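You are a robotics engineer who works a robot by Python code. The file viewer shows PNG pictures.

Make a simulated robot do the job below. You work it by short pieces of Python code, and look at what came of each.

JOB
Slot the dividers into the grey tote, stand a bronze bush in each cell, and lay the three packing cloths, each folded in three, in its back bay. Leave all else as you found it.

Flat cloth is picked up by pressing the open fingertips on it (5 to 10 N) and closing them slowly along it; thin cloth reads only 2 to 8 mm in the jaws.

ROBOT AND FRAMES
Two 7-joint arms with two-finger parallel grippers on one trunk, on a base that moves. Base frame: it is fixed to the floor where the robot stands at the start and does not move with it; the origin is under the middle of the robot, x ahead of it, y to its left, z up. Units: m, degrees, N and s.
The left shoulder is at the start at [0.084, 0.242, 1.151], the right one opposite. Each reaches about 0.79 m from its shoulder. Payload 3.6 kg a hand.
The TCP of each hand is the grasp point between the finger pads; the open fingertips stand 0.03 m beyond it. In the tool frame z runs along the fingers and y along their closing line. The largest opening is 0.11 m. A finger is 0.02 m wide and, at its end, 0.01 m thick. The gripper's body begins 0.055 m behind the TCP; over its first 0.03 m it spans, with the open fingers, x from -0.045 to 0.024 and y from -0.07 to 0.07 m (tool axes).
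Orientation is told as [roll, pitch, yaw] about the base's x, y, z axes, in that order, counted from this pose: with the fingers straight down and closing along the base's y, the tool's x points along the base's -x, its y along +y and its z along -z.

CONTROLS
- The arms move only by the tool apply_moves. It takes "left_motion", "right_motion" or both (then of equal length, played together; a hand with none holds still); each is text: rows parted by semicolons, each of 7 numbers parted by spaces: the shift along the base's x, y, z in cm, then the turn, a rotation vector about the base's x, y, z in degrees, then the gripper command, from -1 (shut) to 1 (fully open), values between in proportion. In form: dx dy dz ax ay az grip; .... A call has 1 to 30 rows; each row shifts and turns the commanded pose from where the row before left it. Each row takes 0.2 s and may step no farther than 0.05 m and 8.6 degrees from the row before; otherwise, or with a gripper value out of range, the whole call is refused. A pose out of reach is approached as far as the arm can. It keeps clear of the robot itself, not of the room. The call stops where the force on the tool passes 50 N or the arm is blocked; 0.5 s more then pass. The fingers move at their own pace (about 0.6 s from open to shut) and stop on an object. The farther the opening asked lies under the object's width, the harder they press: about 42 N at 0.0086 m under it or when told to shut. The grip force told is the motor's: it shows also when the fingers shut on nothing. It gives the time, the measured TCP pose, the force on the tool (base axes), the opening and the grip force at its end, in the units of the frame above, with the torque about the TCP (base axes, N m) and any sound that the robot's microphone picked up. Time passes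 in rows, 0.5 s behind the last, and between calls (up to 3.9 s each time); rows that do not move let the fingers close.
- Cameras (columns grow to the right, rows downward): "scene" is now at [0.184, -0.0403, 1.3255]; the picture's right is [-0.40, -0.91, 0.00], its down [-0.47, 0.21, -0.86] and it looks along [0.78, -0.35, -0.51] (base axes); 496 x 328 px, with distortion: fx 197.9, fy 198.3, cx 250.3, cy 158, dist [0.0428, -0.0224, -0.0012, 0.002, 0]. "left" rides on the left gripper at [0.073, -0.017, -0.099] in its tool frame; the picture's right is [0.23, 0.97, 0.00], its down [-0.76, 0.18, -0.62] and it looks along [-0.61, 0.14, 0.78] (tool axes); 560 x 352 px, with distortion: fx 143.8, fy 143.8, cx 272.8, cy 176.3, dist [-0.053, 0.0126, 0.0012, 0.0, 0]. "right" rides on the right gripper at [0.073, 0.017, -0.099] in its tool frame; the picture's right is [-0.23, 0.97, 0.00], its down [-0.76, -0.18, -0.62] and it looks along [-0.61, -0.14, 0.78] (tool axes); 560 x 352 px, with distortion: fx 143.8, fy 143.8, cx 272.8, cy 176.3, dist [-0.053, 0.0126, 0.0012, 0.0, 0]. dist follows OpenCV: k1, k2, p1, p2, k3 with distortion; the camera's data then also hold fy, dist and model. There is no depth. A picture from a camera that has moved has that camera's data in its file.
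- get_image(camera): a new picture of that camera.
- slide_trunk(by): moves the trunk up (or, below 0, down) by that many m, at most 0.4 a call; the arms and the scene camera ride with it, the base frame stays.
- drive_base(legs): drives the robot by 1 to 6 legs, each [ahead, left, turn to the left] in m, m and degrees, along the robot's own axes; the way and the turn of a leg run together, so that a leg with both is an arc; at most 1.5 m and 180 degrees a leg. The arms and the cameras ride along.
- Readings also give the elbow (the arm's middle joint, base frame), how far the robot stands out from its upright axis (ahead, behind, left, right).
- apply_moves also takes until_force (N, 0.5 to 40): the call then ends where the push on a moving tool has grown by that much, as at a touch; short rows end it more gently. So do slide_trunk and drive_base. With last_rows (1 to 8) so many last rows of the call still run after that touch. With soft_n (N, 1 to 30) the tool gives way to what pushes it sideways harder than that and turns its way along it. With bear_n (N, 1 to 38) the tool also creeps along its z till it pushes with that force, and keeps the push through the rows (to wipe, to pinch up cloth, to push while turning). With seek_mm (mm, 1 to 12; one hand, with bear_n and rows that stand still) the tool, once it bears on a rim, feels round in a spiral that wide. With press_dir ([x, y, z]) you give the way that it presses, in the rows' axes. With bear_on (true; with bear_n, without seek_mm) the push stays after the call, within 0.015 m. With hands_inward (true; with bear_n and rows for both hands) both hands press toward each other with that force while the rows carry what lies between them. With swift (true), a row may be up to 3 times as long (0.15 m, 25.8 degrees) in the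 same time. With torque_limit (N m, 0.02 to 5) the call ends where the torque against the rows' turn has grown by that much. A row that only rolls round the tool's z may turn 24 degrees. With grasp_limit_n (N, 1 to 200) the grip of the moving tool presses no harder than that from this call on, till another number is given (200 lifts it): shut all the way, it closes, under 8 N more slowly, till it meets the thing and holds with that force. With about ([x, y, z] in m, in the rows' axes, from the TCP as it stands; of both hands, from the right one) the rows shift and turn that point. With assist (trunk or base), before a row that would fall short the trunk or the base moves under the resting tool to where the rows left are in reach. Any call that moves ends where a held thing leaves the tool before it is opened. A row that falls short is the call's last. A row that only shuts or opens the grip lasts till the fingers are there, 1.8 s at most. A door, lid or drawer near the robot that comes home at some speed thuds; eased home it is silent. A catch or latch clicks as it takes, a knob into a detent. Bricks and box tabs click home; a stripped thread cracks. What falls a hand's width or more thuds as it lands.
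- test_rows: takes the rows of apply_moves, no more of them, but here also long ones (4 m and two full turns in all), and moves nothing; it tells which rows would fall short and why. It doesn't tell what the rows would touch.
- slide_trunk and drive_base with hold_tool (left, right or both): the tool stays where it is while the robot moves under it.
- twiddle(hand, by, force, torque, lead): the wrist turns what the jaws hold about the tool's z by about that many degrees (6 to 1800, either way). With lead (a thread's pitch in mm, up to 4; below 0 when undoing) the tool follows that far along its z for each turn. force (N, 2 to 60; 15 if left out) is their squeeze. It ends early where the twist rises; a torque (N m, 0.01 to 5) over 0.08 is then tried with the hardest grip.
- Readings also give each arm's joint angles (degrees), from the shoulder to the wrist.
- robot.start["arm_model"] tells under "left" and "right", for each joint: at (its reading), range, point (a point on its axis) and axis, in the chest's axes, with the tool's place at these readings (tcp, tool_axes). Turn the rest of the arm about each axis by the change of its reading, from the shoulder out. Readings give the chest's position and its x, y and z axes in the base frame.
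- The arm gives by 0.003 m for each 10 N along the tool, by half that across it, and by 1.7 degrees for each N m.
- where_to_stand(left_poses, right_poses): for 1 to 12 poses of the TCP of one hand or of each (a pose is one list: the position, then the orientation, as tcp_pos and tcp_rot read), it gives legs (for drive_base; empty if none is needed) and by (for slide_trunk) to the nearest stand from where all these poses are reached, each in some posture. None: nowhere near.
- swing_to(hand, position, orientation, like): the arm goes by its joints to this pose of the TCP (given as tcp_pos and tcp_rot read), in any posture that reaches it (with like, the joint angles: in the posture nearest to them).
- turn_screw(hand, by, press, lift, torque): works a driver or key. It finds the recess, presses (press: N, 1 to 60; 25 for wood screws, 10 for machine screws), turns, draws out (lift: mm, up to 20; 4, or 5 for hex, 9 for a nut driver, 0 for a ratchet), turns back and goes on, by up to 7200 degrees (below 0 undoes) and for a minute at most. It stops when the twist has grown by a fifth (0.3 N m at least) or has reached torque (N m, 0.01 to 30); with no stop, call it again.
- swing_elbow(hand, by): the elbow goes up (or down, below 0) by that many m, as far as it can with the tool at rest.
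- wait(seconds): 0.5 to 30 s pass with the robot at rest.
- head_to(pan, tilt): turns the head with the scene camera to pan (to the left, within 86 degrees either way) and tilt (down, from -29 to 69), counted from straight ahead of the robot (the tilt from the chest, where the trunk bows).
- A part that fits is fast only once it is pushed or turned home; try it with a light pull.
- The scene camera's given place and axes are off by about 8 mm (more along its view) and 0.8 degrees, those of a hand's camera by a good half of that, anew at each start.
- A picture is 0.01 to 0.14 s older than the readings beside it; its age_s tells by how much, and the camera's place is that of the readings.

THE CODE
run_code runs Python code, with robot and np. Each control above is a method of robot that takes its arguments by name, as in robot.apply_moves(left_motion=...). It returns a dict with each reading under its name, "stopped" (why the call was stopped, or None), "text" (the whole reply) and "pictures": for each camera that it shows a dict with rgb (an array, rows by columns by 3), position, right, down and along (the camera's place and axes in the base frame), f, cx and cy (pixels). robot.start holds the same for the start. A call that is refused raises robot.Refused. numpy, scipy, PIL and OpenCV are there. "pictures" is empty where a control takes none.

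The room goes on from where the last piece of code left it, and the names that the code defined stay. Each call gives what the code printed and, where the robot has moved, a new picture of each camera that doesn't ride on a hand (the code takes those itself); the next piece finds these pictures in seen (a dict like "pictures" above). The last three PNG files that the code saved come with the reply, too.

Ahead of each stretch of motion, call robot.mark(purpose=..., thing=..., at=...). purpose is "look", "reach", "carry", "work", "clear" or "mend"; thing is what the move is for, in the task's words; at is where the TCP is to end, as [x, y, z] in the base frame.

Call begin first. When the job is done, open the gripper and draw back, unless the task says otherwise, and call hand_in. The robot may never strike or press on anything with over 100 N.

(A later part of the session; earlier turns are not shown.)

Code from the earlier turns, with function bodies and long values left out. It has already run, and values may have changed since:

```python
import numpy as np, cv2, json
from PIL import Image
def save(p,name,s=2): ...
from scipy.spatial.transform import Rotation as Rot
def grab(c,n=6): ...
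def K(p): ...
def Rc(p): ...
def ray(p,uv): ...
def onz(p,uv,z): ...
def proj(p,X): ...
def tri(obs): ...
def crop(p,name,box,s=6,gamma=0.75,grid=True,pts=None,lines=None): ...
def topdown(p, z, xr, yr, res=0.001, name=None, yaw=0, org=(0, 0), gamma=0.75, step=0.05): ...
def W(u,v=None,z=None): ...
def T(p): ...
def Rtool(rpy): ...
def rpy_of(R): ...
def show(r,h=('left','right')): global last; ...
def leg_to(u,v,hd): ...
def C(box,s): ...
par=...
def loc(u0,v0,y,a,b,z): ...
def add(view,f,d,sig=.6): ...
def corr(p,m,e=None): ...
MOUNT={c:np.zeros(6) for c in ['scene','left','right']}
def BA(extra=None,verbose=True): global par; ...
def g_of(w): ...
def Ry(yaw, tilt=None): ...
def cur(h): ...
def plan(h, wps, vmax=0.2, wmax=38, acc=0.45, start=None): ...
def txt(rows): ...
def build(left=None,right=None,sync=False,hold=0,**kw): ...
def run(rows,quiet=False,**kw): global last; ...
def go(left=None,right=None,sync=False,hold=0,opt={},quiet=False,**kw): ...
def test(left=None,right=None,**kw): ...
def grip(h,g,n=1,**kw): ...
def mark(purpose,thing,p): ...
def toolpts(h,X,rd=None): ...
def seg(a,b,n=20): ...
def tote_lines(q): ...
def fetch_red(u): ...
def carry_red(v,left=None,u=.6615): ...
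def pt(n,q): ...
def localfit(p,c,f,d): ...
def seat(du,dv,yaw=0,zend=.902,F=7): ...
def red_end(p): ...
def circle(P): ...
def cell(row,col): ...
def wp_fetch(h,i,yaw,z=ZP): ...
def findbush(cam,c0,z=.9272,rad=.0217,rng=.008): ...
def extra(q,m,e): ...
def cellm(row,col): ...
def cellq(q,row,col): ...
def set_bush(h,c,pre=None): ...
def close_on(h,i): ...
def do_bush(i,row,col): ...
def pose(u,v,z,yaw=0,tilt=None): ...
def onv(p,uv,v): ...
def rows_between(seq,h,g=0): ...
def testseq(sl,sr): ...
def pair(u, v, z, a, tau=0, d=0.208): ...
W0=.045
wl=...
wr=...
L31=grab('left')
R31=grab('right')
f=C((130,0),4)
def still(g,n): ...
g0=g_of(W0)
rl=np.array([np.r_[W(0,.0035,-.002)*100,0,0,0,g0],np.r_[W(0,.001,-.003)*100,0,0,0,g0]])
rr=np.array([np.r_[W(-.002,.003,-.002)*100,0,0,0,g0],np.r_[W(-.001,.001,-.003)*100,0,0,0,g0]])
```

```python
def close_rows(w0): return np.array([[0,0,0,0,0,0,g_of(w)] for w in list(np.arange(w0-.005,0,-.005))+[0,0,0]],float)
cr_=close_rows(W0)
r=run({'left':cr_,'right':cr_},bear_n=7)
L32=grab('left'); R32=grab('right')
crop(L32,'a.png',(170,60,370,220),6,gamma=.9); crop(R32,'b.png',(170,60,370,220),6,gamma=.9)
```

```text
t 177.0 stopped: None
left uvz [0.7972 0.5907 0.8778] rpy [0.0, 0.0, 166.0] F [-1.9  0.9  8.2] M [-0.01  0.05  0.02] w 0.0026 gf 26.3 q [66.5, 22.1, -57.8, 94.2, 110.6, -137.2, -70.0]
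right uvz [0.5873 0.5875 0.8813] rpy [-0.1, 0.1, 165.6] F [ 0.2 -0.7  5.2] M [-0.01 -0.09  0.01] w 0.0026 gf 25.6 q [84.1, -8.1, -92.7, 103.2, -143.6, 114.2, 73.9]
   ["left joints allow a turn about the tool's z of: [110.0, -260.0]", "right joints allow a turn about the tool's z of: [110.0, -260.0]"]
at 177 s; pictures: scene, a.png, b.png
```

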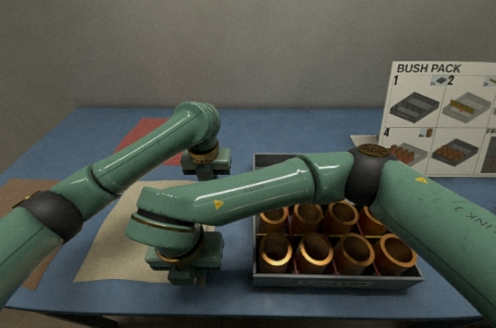

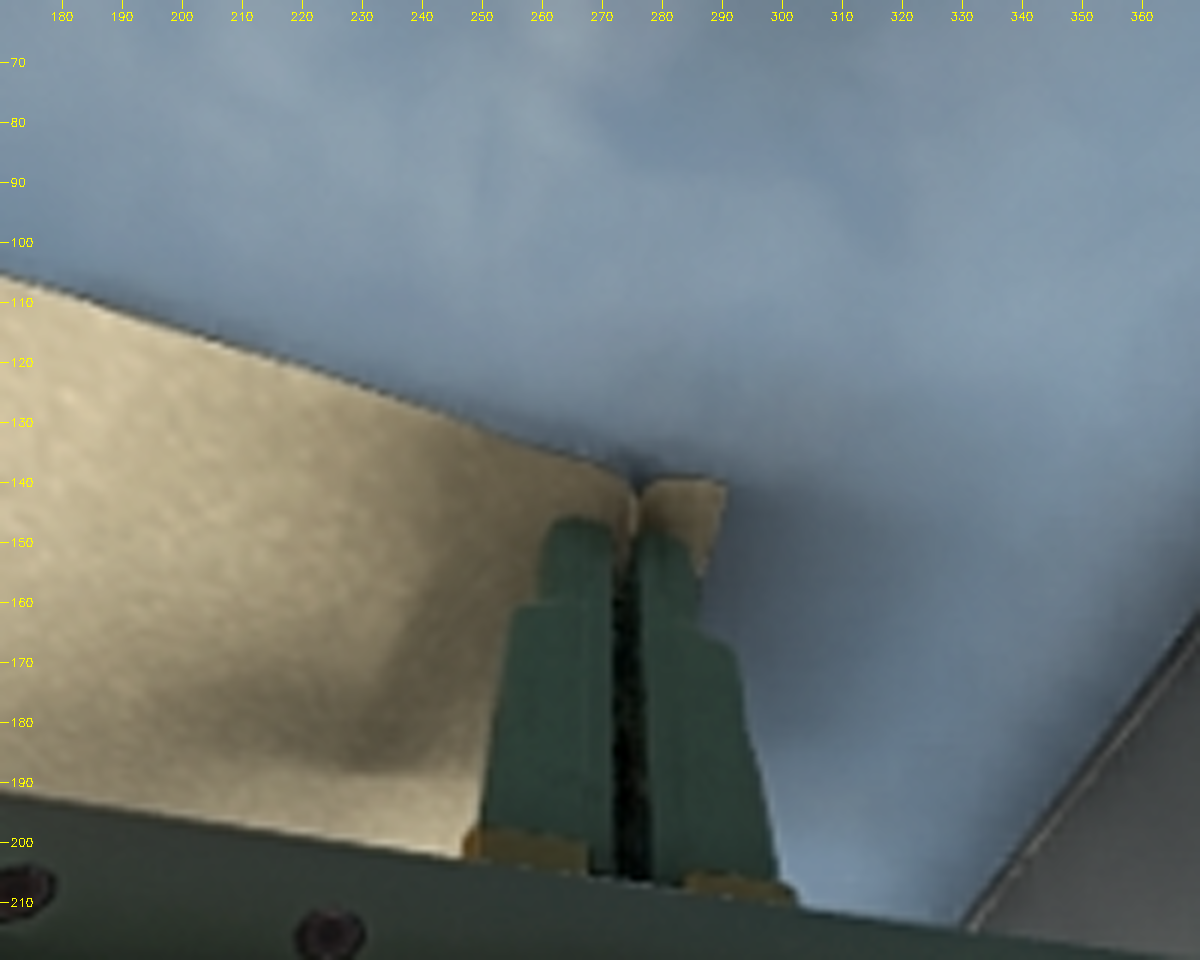

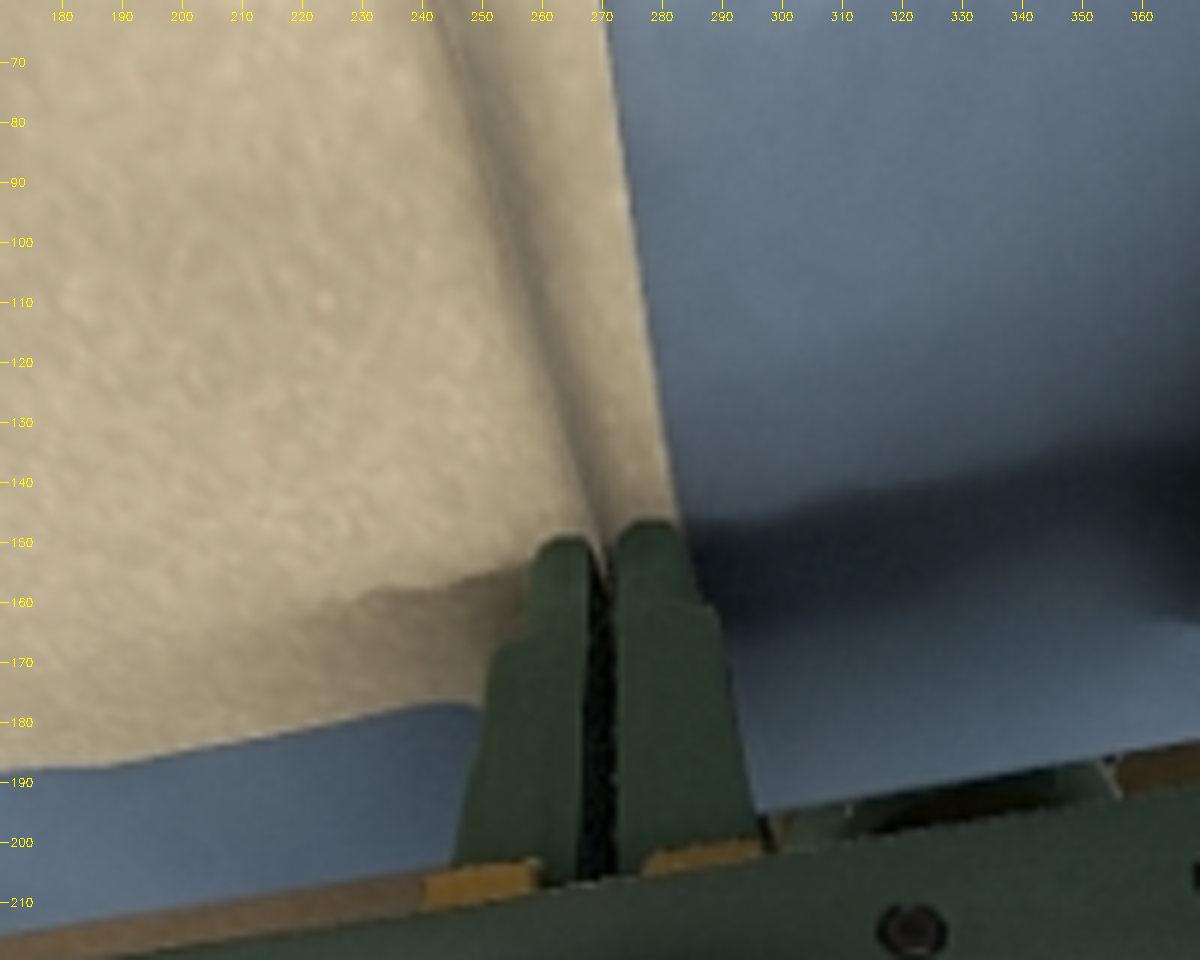

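```python
PS={}
def pair_init():
    (pl,Rl),(pr,Rr)=cur('left'),cur('right'); c=(pl+pr)/2; e=pl-pr
    PS.update(x=np.array([c[0],c[1],c[2]-.03,0,0]),d=np.linalg.norm(e[:2]),dz=e[2]/2,da=np.degrees(np.arctan2(e[1],e[0])),a0=0)
def pair2(x):
    u,v,z,a,tau=x; b=a+PS['da']*(1-a/90)
    e=np.array([np.cos(np.radians(a)),np.sin(np.radians(a)),0]); e2=np.array([np.cos(np.radians(b)),np.sin(np.radians(b)),0])
    R=Ry(a-180,-tau*e); c=np.array([u,v,z])-.03*T(R[:,2]); o=e2*PS['d']/2+[0,0,PS['dz']*(1-a/90)]
    return (c+o,R),(c-o,R)
def pair_rows(wps,vmax=.16,acc=.25,wmax=32,g=-1,dense=None):
    # wps: (u,v,z,a,tau,blend)
    if dense is None:
        P=np.array([PS['x']]+[w[:5] for w in wps],float); Bl=[0]+[w[5] if len(w)>5 else .04 for w in wps]; n=len(P)
        L=np.maximum(np.linalg.norm(np.diff(P[:,:3],axis=0),axis=1),1e-6); s=np.linspace(0,n-1,(n-1)*60+1)
        X=np.stack([np.interp(s,range(n),P[:,k]) for k in range(5)],1)
        for i in range(1,n-1):
            if Bl[i]<=0: continue
            a=min(Bl[i]/L[i-1],.5); b=min(Bl[i]/L[i],.5); m=(s>=i-a)&(s<=i+b); t=np.where(s[m]<i,.5*(s[m]-(i-a))/a,.5+.5*(s[m]-i)/b)[:,None]
            X[m]=(1-t)**2*(P[i]+(P[i-1]-P[i])*a)+2*t*(1-t)*P[i]+t**2*(P[i]+(P[i+1]-P[i])*b)
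    else: X=dense
    H=[pair2(x) for x in X]; pl=np.array([h[0][0] for h in H]); pr=np.array([h[1][0] for h in H]); RR=Rot.from_matrix(np.array([h[0][1] for h in H]))
    d=np.maximum.reduce([np.linalg.norm(np.diff(pl,axis=0),axis=1),np.linalg.norm(np.diff(pr,axis=0),axis=1),np.degrees((RR[1:]*RR[:-1].inv()).magnitude())*vmax/wmax])+1e-8
    S=np.r_[0,np.cumsum(d)]; v=np.minimum(vmax,np.sqrt(2*acc*np.minimum(S,S[-1]-S).clip(0)))
    t=np.r_[0,np.cumsum(2*d/np.maximum(v[1:]+v[:-1],1e-6))]; N=int(np.ceil(t[-1]/.2)); tt=np.linspace(0,t[-1],N+1)
    XX=np.stack([np.interp(tt,t,X[:,k]) for k in range(5)],1); H=[pair2(x) for x in XX]; out={}
    for j,h in enumerate(('left','right')):
        p=np.array([x[j][0] for x in H]); R=Rot.from_matrix(np.array([x[j][1] for x in H]))
        out[h]=np.c_[W(np.diff(p,axis=0))*100,np.degrees((R[1:]*R[:-1].inv()).as_rotvec()),np.full(N,g)]
    return out,XX[-1]
def pair_go(wps,opt={},check=True,**kw):
    rows,x=pair_rows(wps,**kw); print('rows',len(rows['left']))
    if check:
        t=robot.test_rows(left_motion=txt(rows['left'][:30]),right_motion=txt(rows['right'][:30]))['text']
        assert 'every row is in reach' in t,t
    r=run(rows,**opt); PS['x']=x; return r
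pair_init(); print(PS)
mark('carry','cream packing cloth',(.765,.438,1.2))
pair_go([(.692,.605,.89,0,0,.02),(.695,.62,.96,0,0)],vmax=.12)
L33=grab('left'); R33=grab('right'); S33=grab('scene')
crop(L33,'a.png',(70,0,430,230),4,gamma=.9); crop(R33,'b.png',(70,0,430,230),4,gamma=.9); crop(S33,'c.png',(20,100,300,328),5)
```

```text
{'x': array([0.6922, 0.5891, 0.8496, 0.    , 0.    ]), 'd': np.float64(0.20985757074739994), 'dz': np.float64(-0.0017499999999999738), 'da': np.float64(0.8656808024227222), 'a0': 0}
rows 8
t 179.0 stopped: None
left uvz [0.8004 0.6222 0.9847] rpy [0.2, 0.0, 166.1] F [-0.2  0.  -0.1] M [-0.01  0.06 -0.01] w 0.0026 gf 26.2 q [85.6, 30.2, -65.2, 97.6, 132.1, -138.7, -64.1]
right uvz [0.5902 0.618  0.9893] rpy [0.1, 0.2, 165.6] F [ 0.1  0.  -0.5] M [ 0.01 -0.07  0.01] w 0.0026 gf 25.5 q [97.3, -14.6, -82.6, 97.3, -134.2, 122.3, 69.8]
   ["left joints allow a turn about the tool's z of: [120.0, -290.0]", "right joints allow a turn about the tool's z of: [120.0, -250.0]"]
at 179 s; pictures: scene, a.png, b.png, c.png
```

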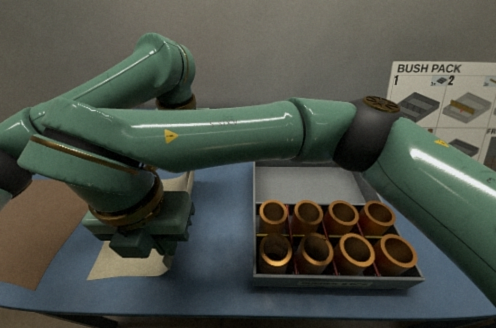

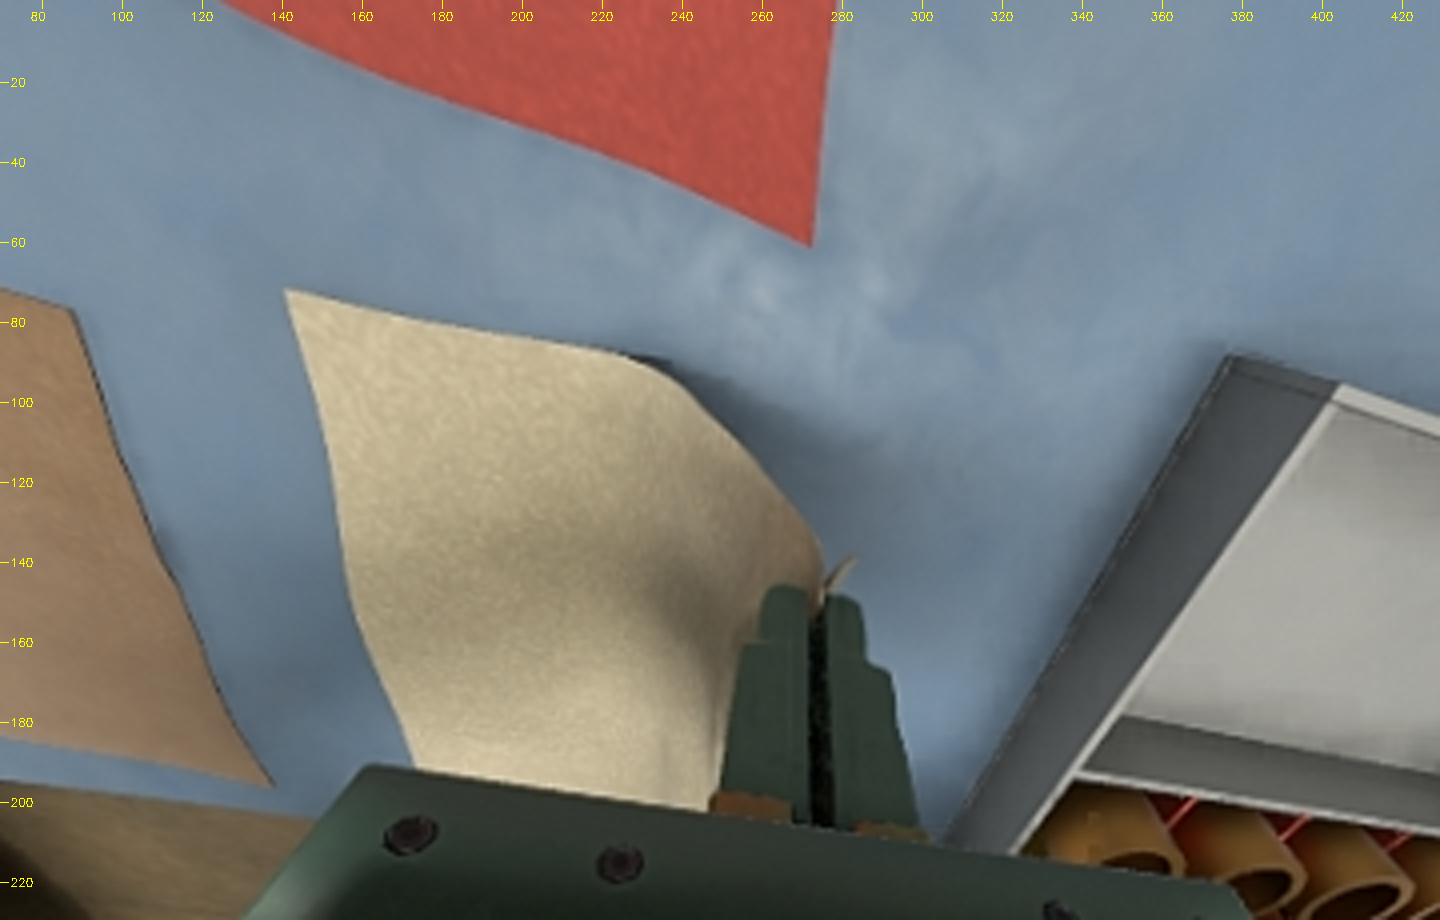

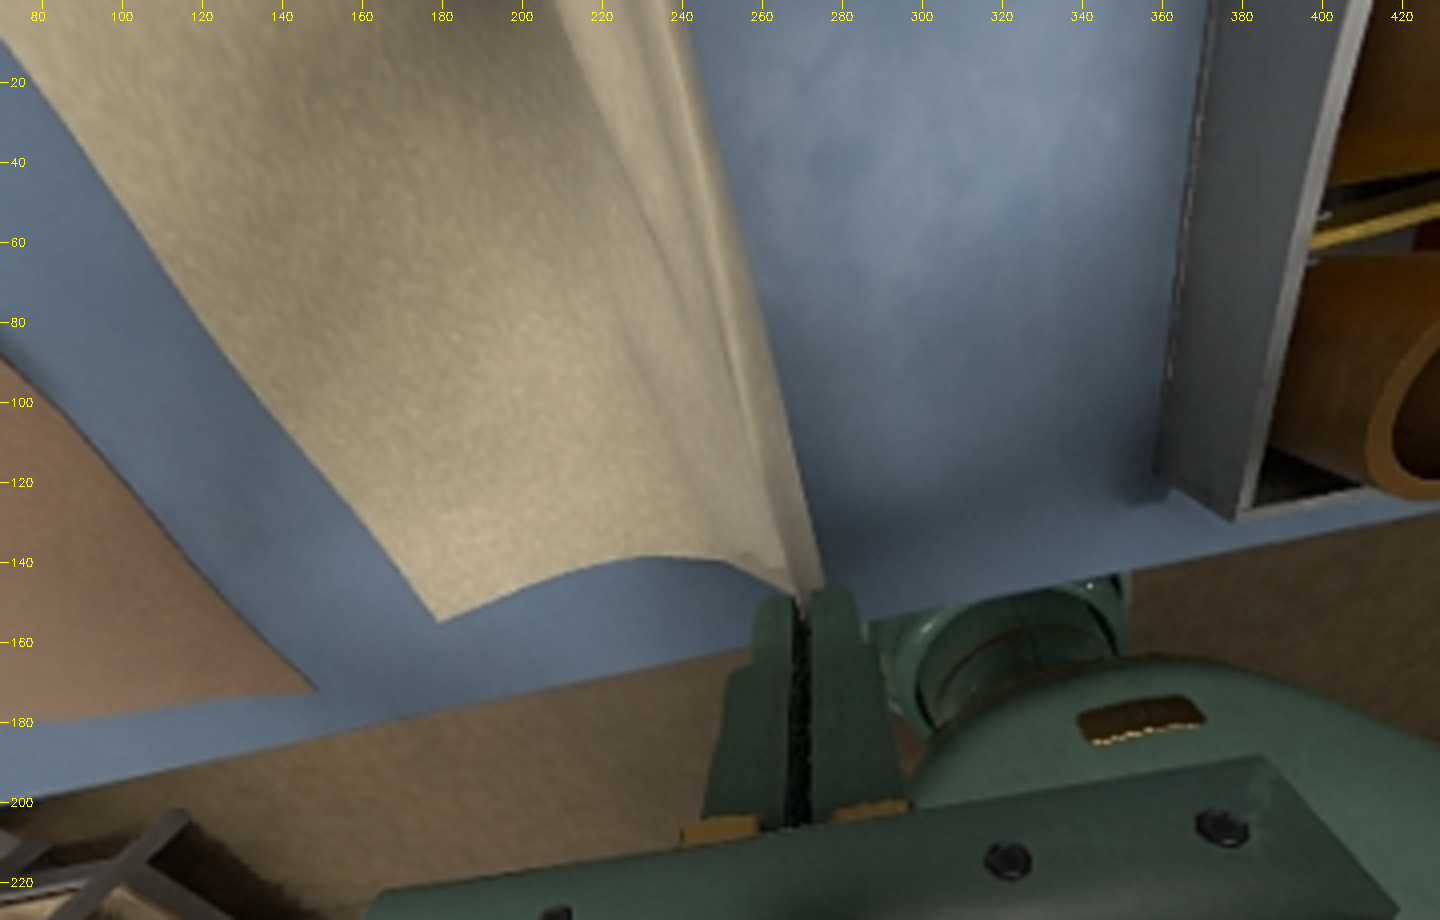

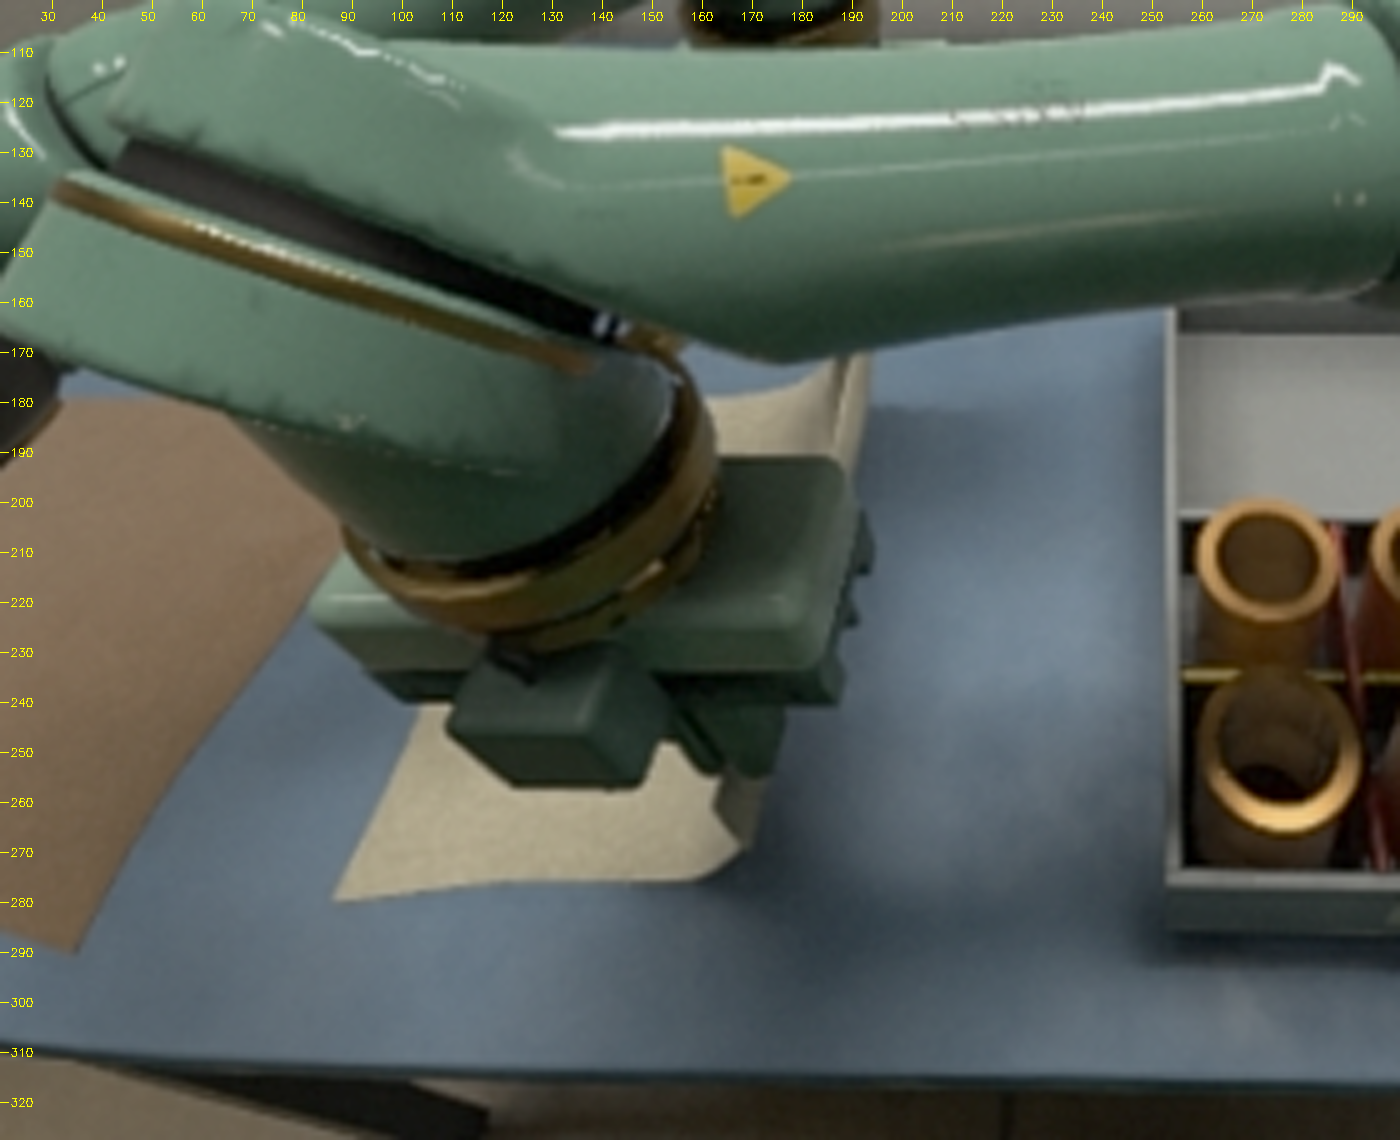

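```python
f=C((70,0),4); cl=corr(L33,MOUNT['left']); cr=corr(R33,MOUNT['right']); cs=corr(S33,MOUNT['scene']); fs=C((20,100),5)
print('far free corner',T(onz(cl,[f(284,289),f(450,325),f(600,350),f(650,368)],.8505)))
print('near free corner',T(onz(cr,[f(438,621),f(560,577),f(650,556)],.8505)),T(onz(cs,[fs(333,902),fs(520,881),fs(690,880)],.8505)))
def onu(p,uv,u):
    d=T(ray(p,uv)); o=T(p['position']); return o+d*((u-o[0])/d[:,0])[:,None]
print(onu(cr,[f(560,577),f(650,556),f(700,557),f(730,562),f(760,577),f(795,597)],.571))
print(onu(cs,[fs(600,881),fs(690,880),fs(720,868),fs(745,848)],.571))
f6=C((170,60),6)
print('at pinch: L tab',T(onz(corr(L32,MOUNT['left']),[f6(727,483),f6(703,575)],.852)),'R tab',T(onz(corr(R32,MOUNT['right']),[f6(680,520),f6(605,5)],.852)))
```

```text
far free corner [[0.8293 0.815  0.8505]
 [0.8298 0.7599 0.8505]
 [0.8327 0.7077 0.8505]
 [0.8307 0.6898 0.8505]]
near free corner [[0.5702 0.8101 0.8505]
 [0.5767 0.7404 0.8505]
 [0.5762 0.6963 0.8505]] [[0.5747 0.8065 0.8505]
 [0.5826 0.7365 0.8505]
 [0.5832 0.6693 0.8505]]
[[0.571  0.7495 0.8347]
 [0.571  0.702  0.836 ]
 [0.571  0.6745 0.8518]
 [0.571  0.6591 0.865 ]
 [0.571  0.6444 0.8861]
 [0.571  0.63   0.9088]]
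[[0.571  0.6826 0.8953]
 [0.571  0.65   0.8968]
 [0.571  0.6351 0.9108]
 [0.571  0.6202 0.9324]]
at pinch: L tab [[0.8199 0.5788 0.852 ]
 [0.8029 0.5778 0.852 ]] R tab [[0.5934 0.5768 0.852 ]
 [0.6625 0.5725 0.852 ]]
at 179 s; pictures: none, as the robot has not moved
```

```python
PS['x']=PS['x']+[.0003,0,-.003,0,0]
pair_go([(.705,.625,1.09,12,10,.05),(.765,.60,1.178,90,22,.06),(.772,.333,1.178,90,22)],vmax=.17,wmax=36)
L34=grab('left'); R34=grab('right'); S34=grab('scene')
crop(L34,'a.png',(130,0,430,230),4,gamma=.9); crop(R34,'b.png',(130,0,430,230),4,gamma=.9); crop(S34,'c.png',(200,0,496,300),4)
```

```text
rows 25
t 184.8 stopped: None
left uvz [0.7608 0.4375 1.2059] rpy [22.1, -0.3, -104.0] F [-0.3 -3.8  0. ] M [-0.11 -0.02 -0.09] w 0.0026 gf 26.2 q [133.2, 4.6, -85.3, 84.8, 140.2, -118.3, 31.2]
right uvz [0.7603 0.2273 1.2064] rpy [22.0, 0.3, -104.2] F [-0.3  3.6 -0.5] M [ 0.12 -0.06 -0.01] w 0.0023 gf 25.5 q [140.7, 53.6, -94.6, 110.2, -115.9, 117.8, -72.4]
   ["left joints allow a turn about the tool's z of: [230.0, -170.0]", "right joints allow a turn about the tool's z of: [270.0, -100.0]"]
at 185 s; pictures: scene, a.png, b.png, c.png
```

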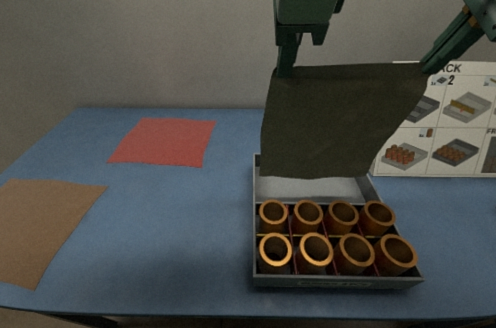

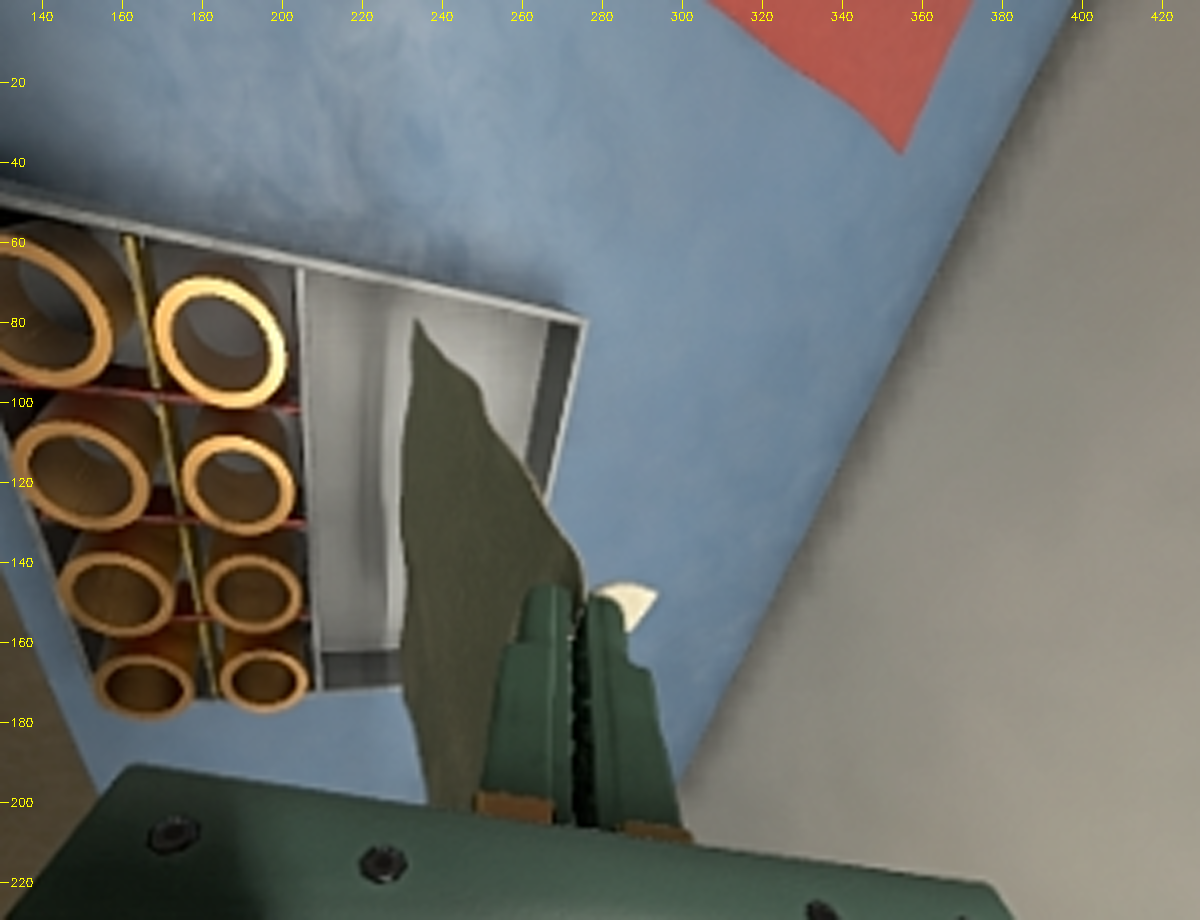

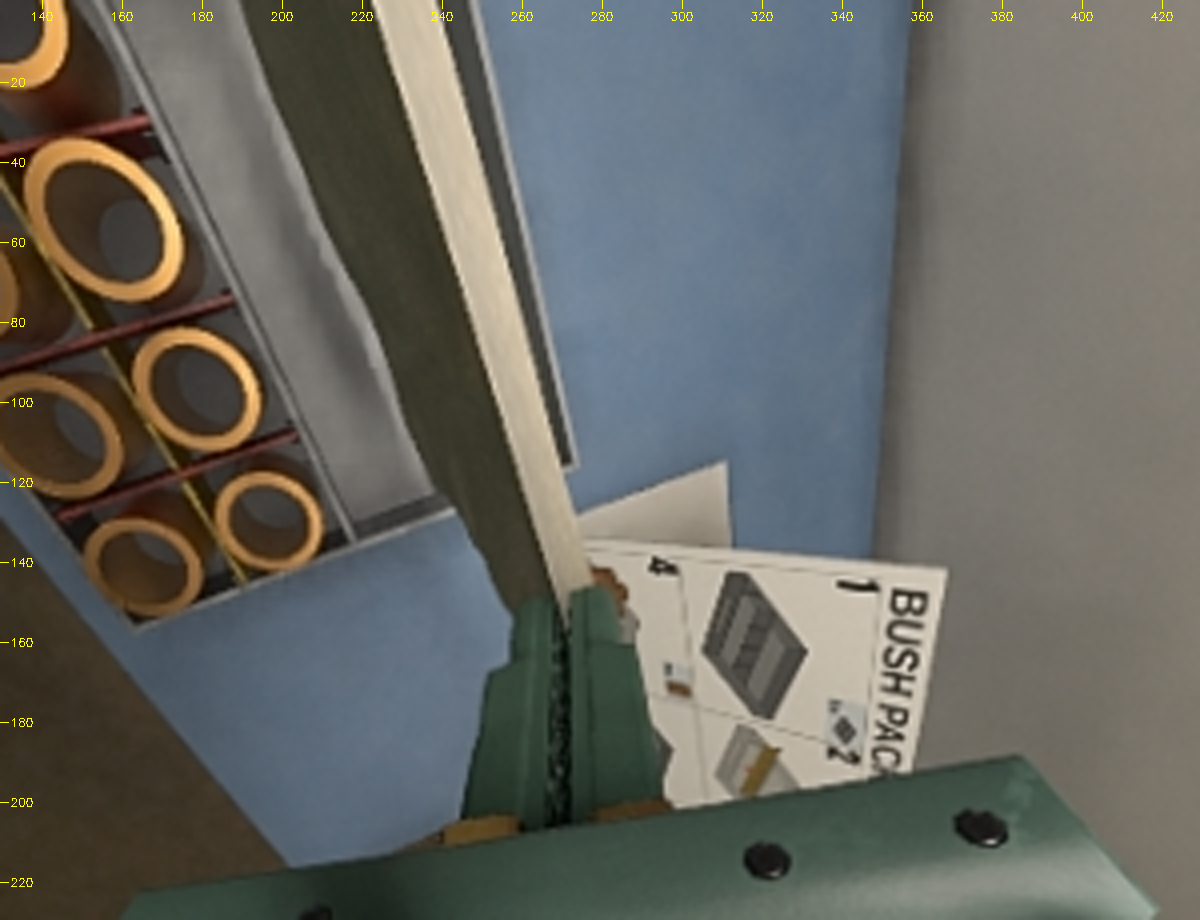

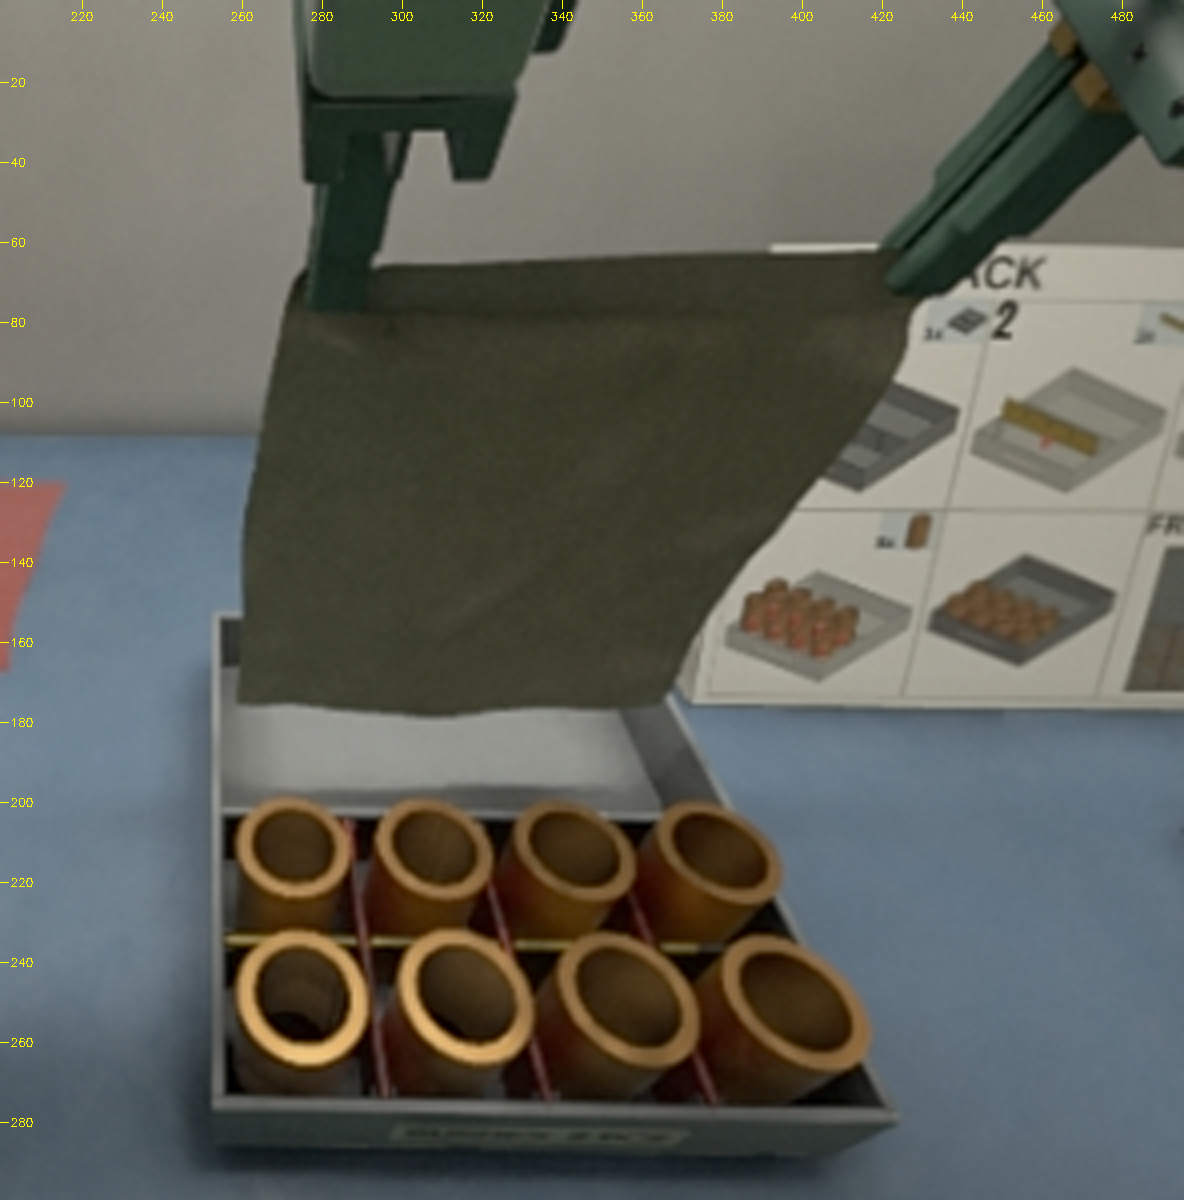

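```python
f=C((130,0),4); fs=C((200,0),4); cl=corr(L34,MOUNT['left']); cr=corr(R34,MOUNT['right']); cs=corr(S34,MOUNT['scene'])
X,e=tri([(cl,f(415,318)),(cs,fs(238,702))]); print('bottom left',T(X),e)
print('bottom edge',onu(cs,[fs(238,702),fs(330,706),fs(430,716),fs(540,708),fs(662,703)],T(X)[0]))
print('side',onu(cs,[fs(243,550),fs(270,380),fs(715,605),fs(830,460),fs(905,345)],T(X)[0]))
print('L cam tote',T(onz(cl,[f(303,269),f(581,324),f(320,689)],.9041)),'R cam',T(onz(cr,[f(355,539),f(570,462)],.9041)))
print(pt('TitNL',par),pt('TitBL',par),pt('TitBR',par))
print('scene tote',T(onz(cs,[fs(220,619),fs(222,808),fs(897,1119)],.9041)))
try:
    import numba; print('numba')
except Exception as ex: print(ex)
import shutil; print(shutil.which('gcc'),shutil.which('cc'))
```

```text
bottom left [0.7717 0.4664 0.9357] [array([0.1, 0.9]), array([-0.7,  0.1])]
bottom edge [[0.7717 0.4648 0.9361]
 [0.7717 0.4101 0.933 ]
 [0.7717 0.3493 0.9243]
 [0.7717 0.2867 0.9325]
 [0.7717 0.2185 0.9378]]
side [[0.7717 0.4659 1.0509]
 [0.7717 0.4581 1.1396]
 [0.7717 0.223  1.0152]
 [0.7717 0.2126 1.1009]
 [0.7717 0.2123 1.1526]]
L cam tote [[0.7191 0.4766 0.9041]
 [0.8785 0.4785 0.9041]
 [0.718  0.1953 0.9041]] R cam [[0.7131 0.1907 0.9041]
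 [0.8702 0.1896 0.9041]]
[0.7198 0.4746 0.9041] [0.8777 0.4741 0.9041] [0.8767 0.1912 0.9041]
scene tote [[0.8763 0.4742 0.9041]
 [0.7195 0.4744 0.9041]
 [0.5682 0.1876 0.9041]]
No module named 'numba'
None None
at 185 s; pictures: none, as the robot has not moved
```

```python
import time
def strip(x0,traj,Tend,Lb,mu,muc=None,l=.006,dt=1.5e-4,snap=(),walls=None,release=None,damp=3.):
    # x0 (B,N,2): node 0 = fingertip; traj(t)->(B,2) position,(B,) lean ; floor y=0
    x=x0.copy(); Bn,N,_=x.shape; v=np.zeros_like(x); m=l; g=9.81; k=400/l; kb=(g*np.array(Lb)**3/l**3)[:,None,None]
    mu=np.array(mu)[:,None]; muc=mu if muc is None else np.array(muc)[:,None]; kc=m*4e6/4; th=.002; out=[]; si=0
    I=np.arange(N); far=np.abs(I[:,None]-(I[None,:-1]+.5))>2; bi=np.arange(Bn)[:,None]
    for s in range(int(Tend/dt)+1):
        t=s*dt
        if s%40==0:
            mid=(x[:,1:]+x[:,:-1])/2; D=((x[:,:,None]-mid[:,None])**2).sum(-1)+~far*9; J=D.argmin(-1); near=D.min(-1)<.007**2; anyn=near.any()
        F=-damp*m*v; F[...,1]-=m*g
        e=x[:,1:]-x[:,:-1]; n=np.sqrt((e**2).sum(-1,keepdims=True)); e=e/n
        fs=(k*(n-l)+3*((v[:,1:]-v[:,:-1])*e).sum(-1,keepdims=True))*e; F[:,:-1]+=fs; F[:,1:]-=fs
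        ang=np.arctan2(e[:,:-1,0]*e[:,1:,1]-e[:,:-1,1]*e[:,1:,0],(e[:,:-1]*e[:,1:]).sum(-1))[...,None]*kb*l
        nn=np.stack([-e[...,1],e[...,0]],-1); a=ang*nn[:,:-1]; b=ang*nn[:,1:]
        F[:,:-2]-=a; F[:,1:-1]+=a+b; F[:,2:]-=b
        if anyn:
            p0=x[bi,J]; ee=e[bi,J]; w=np.clip(((x-p0)*ee).sum(-1)/l,0,1)[...,None]; d=x-p0-w*l*ee; dn=np.sqrt((d**2).sum(-1))+1e-9; d/=dn[...,None]
            vr=v-(v[bi,J]*(1-w)+v[bi,J+1]*w); fn=np.maximum(kc*(th-dn)-2*(vr*d).sum(-1),0)*(dn<th)*near; tt=np.stack([-d[...,1],d[...,0]],-1); vt=(vr*tt).sum(-1)
            fc=fn[...,None]*d-(np.sign(vt)*np.minimum(muc*fn,np.abs(vt)*m/dt*.15))[...,None]*tt
            F+=fc; idx=(bi*N+J).ravel()
            for c in (0,1): F[...,c]-=(np.bincount(idx,(fc[...,c]*(1-w[...,0])).ravel(),Bn*N)+np.bincount(idx+1,(fc[...,c]*w[...,0]).ravel(),Bn*N)).reshape(Bn,N)
        fn=np.maximum(kc*(.001-x[...,1])-4*v[...,1],0)*(x[...,1]<.001); F[...,1]+=fn
        F[...,0]-=np.sign(v[...,0])*np.minimum(mu*fn,np.abs(v[...,0])*m/dt*.4)
        if walls: F[...,0]+=kc*(np.maximum(walls[0]-x[...,0],0)-np.maximum(x[...,0]-walls[1],0))*(x[...,1]<.05)
        v+=F/m*dt; x+=v*dt
        if release is None or t<release:
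            p,le=traj(t); x[:,0]=p; v[:,0]=0
        if si<len(snap) and t>=snap[si]: out.append(x.copy()); si+=1
    return out+[x]
def drawsim(snaps,name,labels,xr,sc=1500,H=.27):
    Bn=len(labels); w=int((xr[1]-xr[0])*sc); h=int(H*sc); cols=min(Bn,max(1,1500//w)); img=np.full(((Bn+cols-1)//cols*h,cols*w,3),255,np.uint8)
    for b in range(Bn):
        ox,oy=(b%cols)*w,(b//cols+1)*h-8
        for xx in np.arange(np.ceil(xr[0]*50)/50,xr[1],.02): cv2.line(img,(int(ox+(xx-xr[0])*sc),oy),(int(ox+(xx-xr[0])*sc),oy+6),(0,0,0),1)
        for j,x in enumerate(snaps):
            col=(200,0,0) if j==len(snaps)-1 else (120,150,220)
            cv2.polylines(img,[np.c_[ox+(x[b,:,0]-xr[0])*sc,oy-x[b,:,1]*sc].astype(np.int32)],False,col,1,cv2.LINE_AA)
        cv2.putText(img,labels[b],(ox+4,oy-h+24),0,.45,(0,0,0),1)
    Image.fromarray(img).save(name)
NS=42; LS=.246/(NS-1)
cfg=[(Lb,mu) for Lb in (.008,.014,.02) for mu in (.4,.8)]
x0=np.zeros((6,NS,2)); x0[...,0]=.589+np.arange(NS)*LS; x0[...,1]=.001
def tr(t):
    s=min(t/1.4,1); return np.array([[.589+.031*min(1,s*1.3),.001+.106*s]]*6),0
t0=time.time(); o=strip(x0,tr,2.0,[c[0] for c in cfg],[c[1] for c in cfg],l=LS); print(time.time()-t0)
for c,x in zip(cfg,o[-1]): print(c,'end',x[-1,0].round(4),'v at h=.06,.036,.015,.004',np.interp([.06,.036,.015,.004],x[::-1,1]+np.arange(NS)*1e-7,x[::-1,0]))
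```

```text
2.1071455478668213
(0.008, 0.4) end 0.8009 v at h=.06,.036,.015,.004 [0.6341 0.6449 0.6603 0.6755]
(0.008, 0.8) end 0.8115 v at h=.06,.036,.015,.004 [0.6419 0.6577 0.6789 0.6993]
(0.014, 0.4) end 0.8011 v at h=.06,.036,.015,.004 [0.6341 0.6449 0.6601 0.6765]
(0.014, 0.8) end 0.8114 v at h=.06,.036,.015,.004 [0.6417 0.6575 0.6784 0.6997]
(0.02, 0.4) end 0.8021 v at h=.06,.036,.015,.004 [0.6341 0.6454 0.6615 0.6799]
(0.02, 0.8) end 0.812 v at h=.06,.036,.015,.004 [0.6417 0.6577 0.6794 0.7025]
at 185 s; pictures: none, as the robot has not moved
```

```python
def mkpath(P,r=.012,v=.07):
    P=np.array(P,float); n=len(P); L=np.linalg.norm(np.diff(P,axis=0),axis=1); s=np.linspace(0,n-1,(n-1)*60+1)
    X=np.stack([np.interp(s,range(n),P[:,k]) for k in range(2)],1)
    for i in range(1,n-1):
        a=min(r/L[i-1],.5); b=min(r/L[i],.5); m=(s>=i-a)&(s<=i+b); t=np.where(s[m]<i,.5*(s[m]-(i-a))/a,.5+.5*(s[m]-i)/b)[:,None]
        X[m]=(1-t)**2*(P[i]+(P[i-1]-P[i])*a)+2*t*(1-t)*P[i]+t**2*(P[i]+(P[i+1]-P[i])*b)
    S=np.r_[0,np.cumsum(np.linalg.norm(np.diff(X,axis=0),axis=1))]; vv=np.minimum(v,np.sqrt(2*.1*np.minimum(S,S[-1]-S).clip(0)))
    t=np.r_[0,np.cumsum(2*np.diff(S)/np.maximum(vv[1:]+vv[:-1],1e-6))]
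    return X,t
def simlay(paths,cfg,name='a.png',L=.246,v=.07):
    items=[(P,c) for P in paths for c in cfg]; XT=[mkpath(P,v=v) for P,c in items]; Tend=max(t[-1] for X,t in XT)+.4
    tg=np.arange(0,Tend+.01,.001); G=np.stack([np.stack([np.interp(tg,t,X[:,k]) for k in (0,1)],1) for X,t in XT],1)
    ls=L/(NS-1); x0=np.zeros((len(items),NS,2)); x0[...,0]=G[0,:,0:1]; x0[...,1]=G[0,:,1:2]-np.arange(NS)*ls
    def tr(t):
        i=int(t/.001); w=t/.001-i; return G[i]*(1-w)+G[i+1]*w,0
    o=strip(x0,tr,Tend,[c[0] for P,c in items],[c[1] for P,c in items],l=ls,snap=np.arange(.5,Tend,.5),walls=(.72,.877)); lab=[]
    for b,(P,c) in enumerate(items):
        x=o[-1][b,::-1]; s=np.arange(NS)*ls; i1=np.argmax(np.where(s<.16,x[:,0],0)); i2=np.argmin(np.where(s>s[i1],x[:,0],9))
        print(b//len(cfg),c,'end %.3f  crease1 s %.3f u %.3f  crease2 s %.3f u %.3f  top edge u %.3f  hmax %.3f'%(x[0,0],s[i1],x[i1,0],s[i2],x[i2,0],x[-1,0]+.3-L,x[:,1].max())); lab.append('%d %s'%(b//len(cfg),c))
    drawsim(o,name,lab,(.72,.88)); return o
t0=time.time()
o=simlay([[(.742,.256),(.78,.236),(.86,.146),(.738,.046),(.795,.008)],[(.742,.256),(.78,.236),(.875,.15),(.725,.055),(.795,.008)]],cfg); print(time.time()-t0)
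```

```text
0 (0.008, 0.4) end 0.748  crease1 s 0.108 u 0.854  crease2 s 0.204 u 0.760  top edge u 0.849  hmax 0.009
0 (0.008, 0.8) end 0.748  crease1 s 0.108 u 0.855  crease2 s 0.210 u 0.760  top edge u 0.849  hmax 0.009
0 (0.014, 0.4) end 0.752  crease1 s 0.102 u 0.853  crease2 s 0.204 u 0.760  top edge u 0.849  hmax 0.016
0 (0.014, 0.8) end 0.752  crease1 s 0.108 u 0.853  crease2 s 0.204 u 0.761  top edge u 0.849  hmax 0.016
0 (0.02, 0.4) end 0.750  crease1 s 0.102 u 0.849  crease2 s 0.204 u 0.762  top edge u 0.849  hmax 0.021
0 (0.02, 0.8) end 0.750  crease1 s 0.108 u 0.850  crease2 s 0.204 u 0.763  top edge u 0.849  hmax 0.021
1 (0.008, 0.4) end 0.751  crease1 s 0.096 u 0.847  crease2 s 0.198 u 0.750  top edge u 0.849  hmax 0.010
1 (0.008, 0.8) end 0.751  crease1 s 0.102 u 0.848  crease2 s 0.198 u 0.753  top edge u 0.849  hmax 0.009
1 (0.014, 0.4) end 0.753  crease1 s 0.096 u 0.845  crease2 s 0.198 u 0.751  top edge u 0.849  hmax 0.016
1 (0.014, 0.8) end 0.752  crease1 s 0.096 u 0.847  crease2 s 0.198 u 0.754  top edge u 0.849  hmax 0.016
1 (0.02, 0.4) end 0.751  crease1 s 0.096 u 0.842  crease2 s 0.198 u 0.754  top edge u 0.849  hmax 0.022
1 (0.02, 0.8) end 0.751  crease1 s 0.096 u 0.843  crease2 s 0.198 u 0.755  top edge u 0.849  hmax 0.022
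17.35810112953186
at 185 s; pictures: a.png
```

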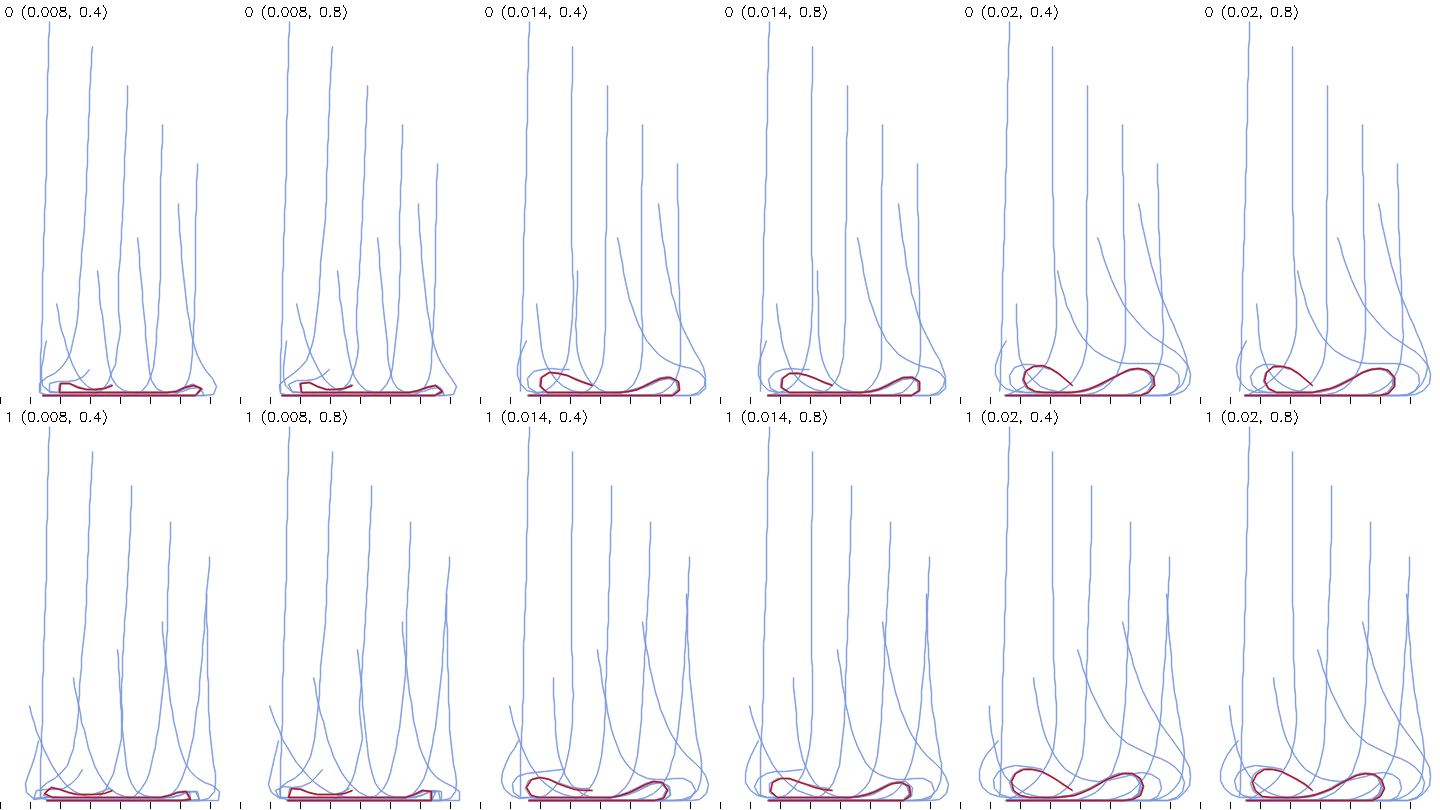

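```python
pair2_0=pair2
def pair2(x):
    (pl,R),(pr,_)=pair2_0(x); return (pl,R),(pr,R)
def add_offsets(rows,dl,dr,n=4):
    for h,d in (('left',dl),('right',dr)): rows[h][:n,:3]+=W(d)*100/n
    return rows
ZF=.854; VC=.3255
(pl,_),(pr,_)=cur('left'),cur('right'); print(pair2(PS['x'])[0][0],pl,pair2(PS['x'])[1][0],pr)
mark('work','cream packing cloth',(.872,VC+.104,1.03))
rows,x=pair_rows([(.758,VC,ZF+.295,90,22,.015),(.746,VC,ZF+.256,90,22,.012),(.784,VC,ZF+.236,90,20,.012),(.873,VC,ZF+.15,90,15)],vmax=.07,acc=.1)
add_offsets(rows,(-.0005,-.001,-.001),(-.004,.0015,0))
print(len(rows['left']),robot.test_rows(left_motion=txt(rows['left']),right_motion=txt(rows['right']))['text'])
run(rows); PS['x']=x
def views(tag):
    L,R,S=grab('left'),grab('right'),grab('scene'); globals().update({'L'+tag:L,'R'+tag:R,'S'+tag:S})
    crop(L,'a.png',(130,0,430,230),4,gamma=.7); crop(R,'b.png',(130,0,430,230),4,gamma=.7); crop(S,'c.png',(220,60,440,260),5,gamma=.6)
views('35')
```

```text
[0.7608 0.4379 1.2058] [0.7608 0.4375 1.2059] [0.7608 0.2281 1.2058] [0.7603 0.2273 1.2064]
21 every row is in reach
t 190.3 stopped: None
left uvz [0.8646 0.4298 1.0318] rpy [15.1, 0.0, -104.0] F [-0.2 -1.1 -0.2] M [-0.02 -0.06 -0.03] w 0.0026 gf 26.5 q [107.8, -1.0, -88.1, 67.1, 116.7, -107.9, 12.4]
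right uvz [0.8605 0.2224 1.0329] rpy [15.1, 0.2, -104.1] F [-0.2  1.  -0.4] M [ 0.01 -0.1  -0.04] w 0.0023 gf 25.3 q [116.1, 47.8, -99.5, 97.1, -120.1, 97.0, -70.0]
   ["left joints allow a turn about the tool's z of: [190.0, -190.0]", "right joints allow a turn about the tool's z of: [270.0, -100.0]"]
at 190 s; pictures: scene, a.png, b.png, c.png
```

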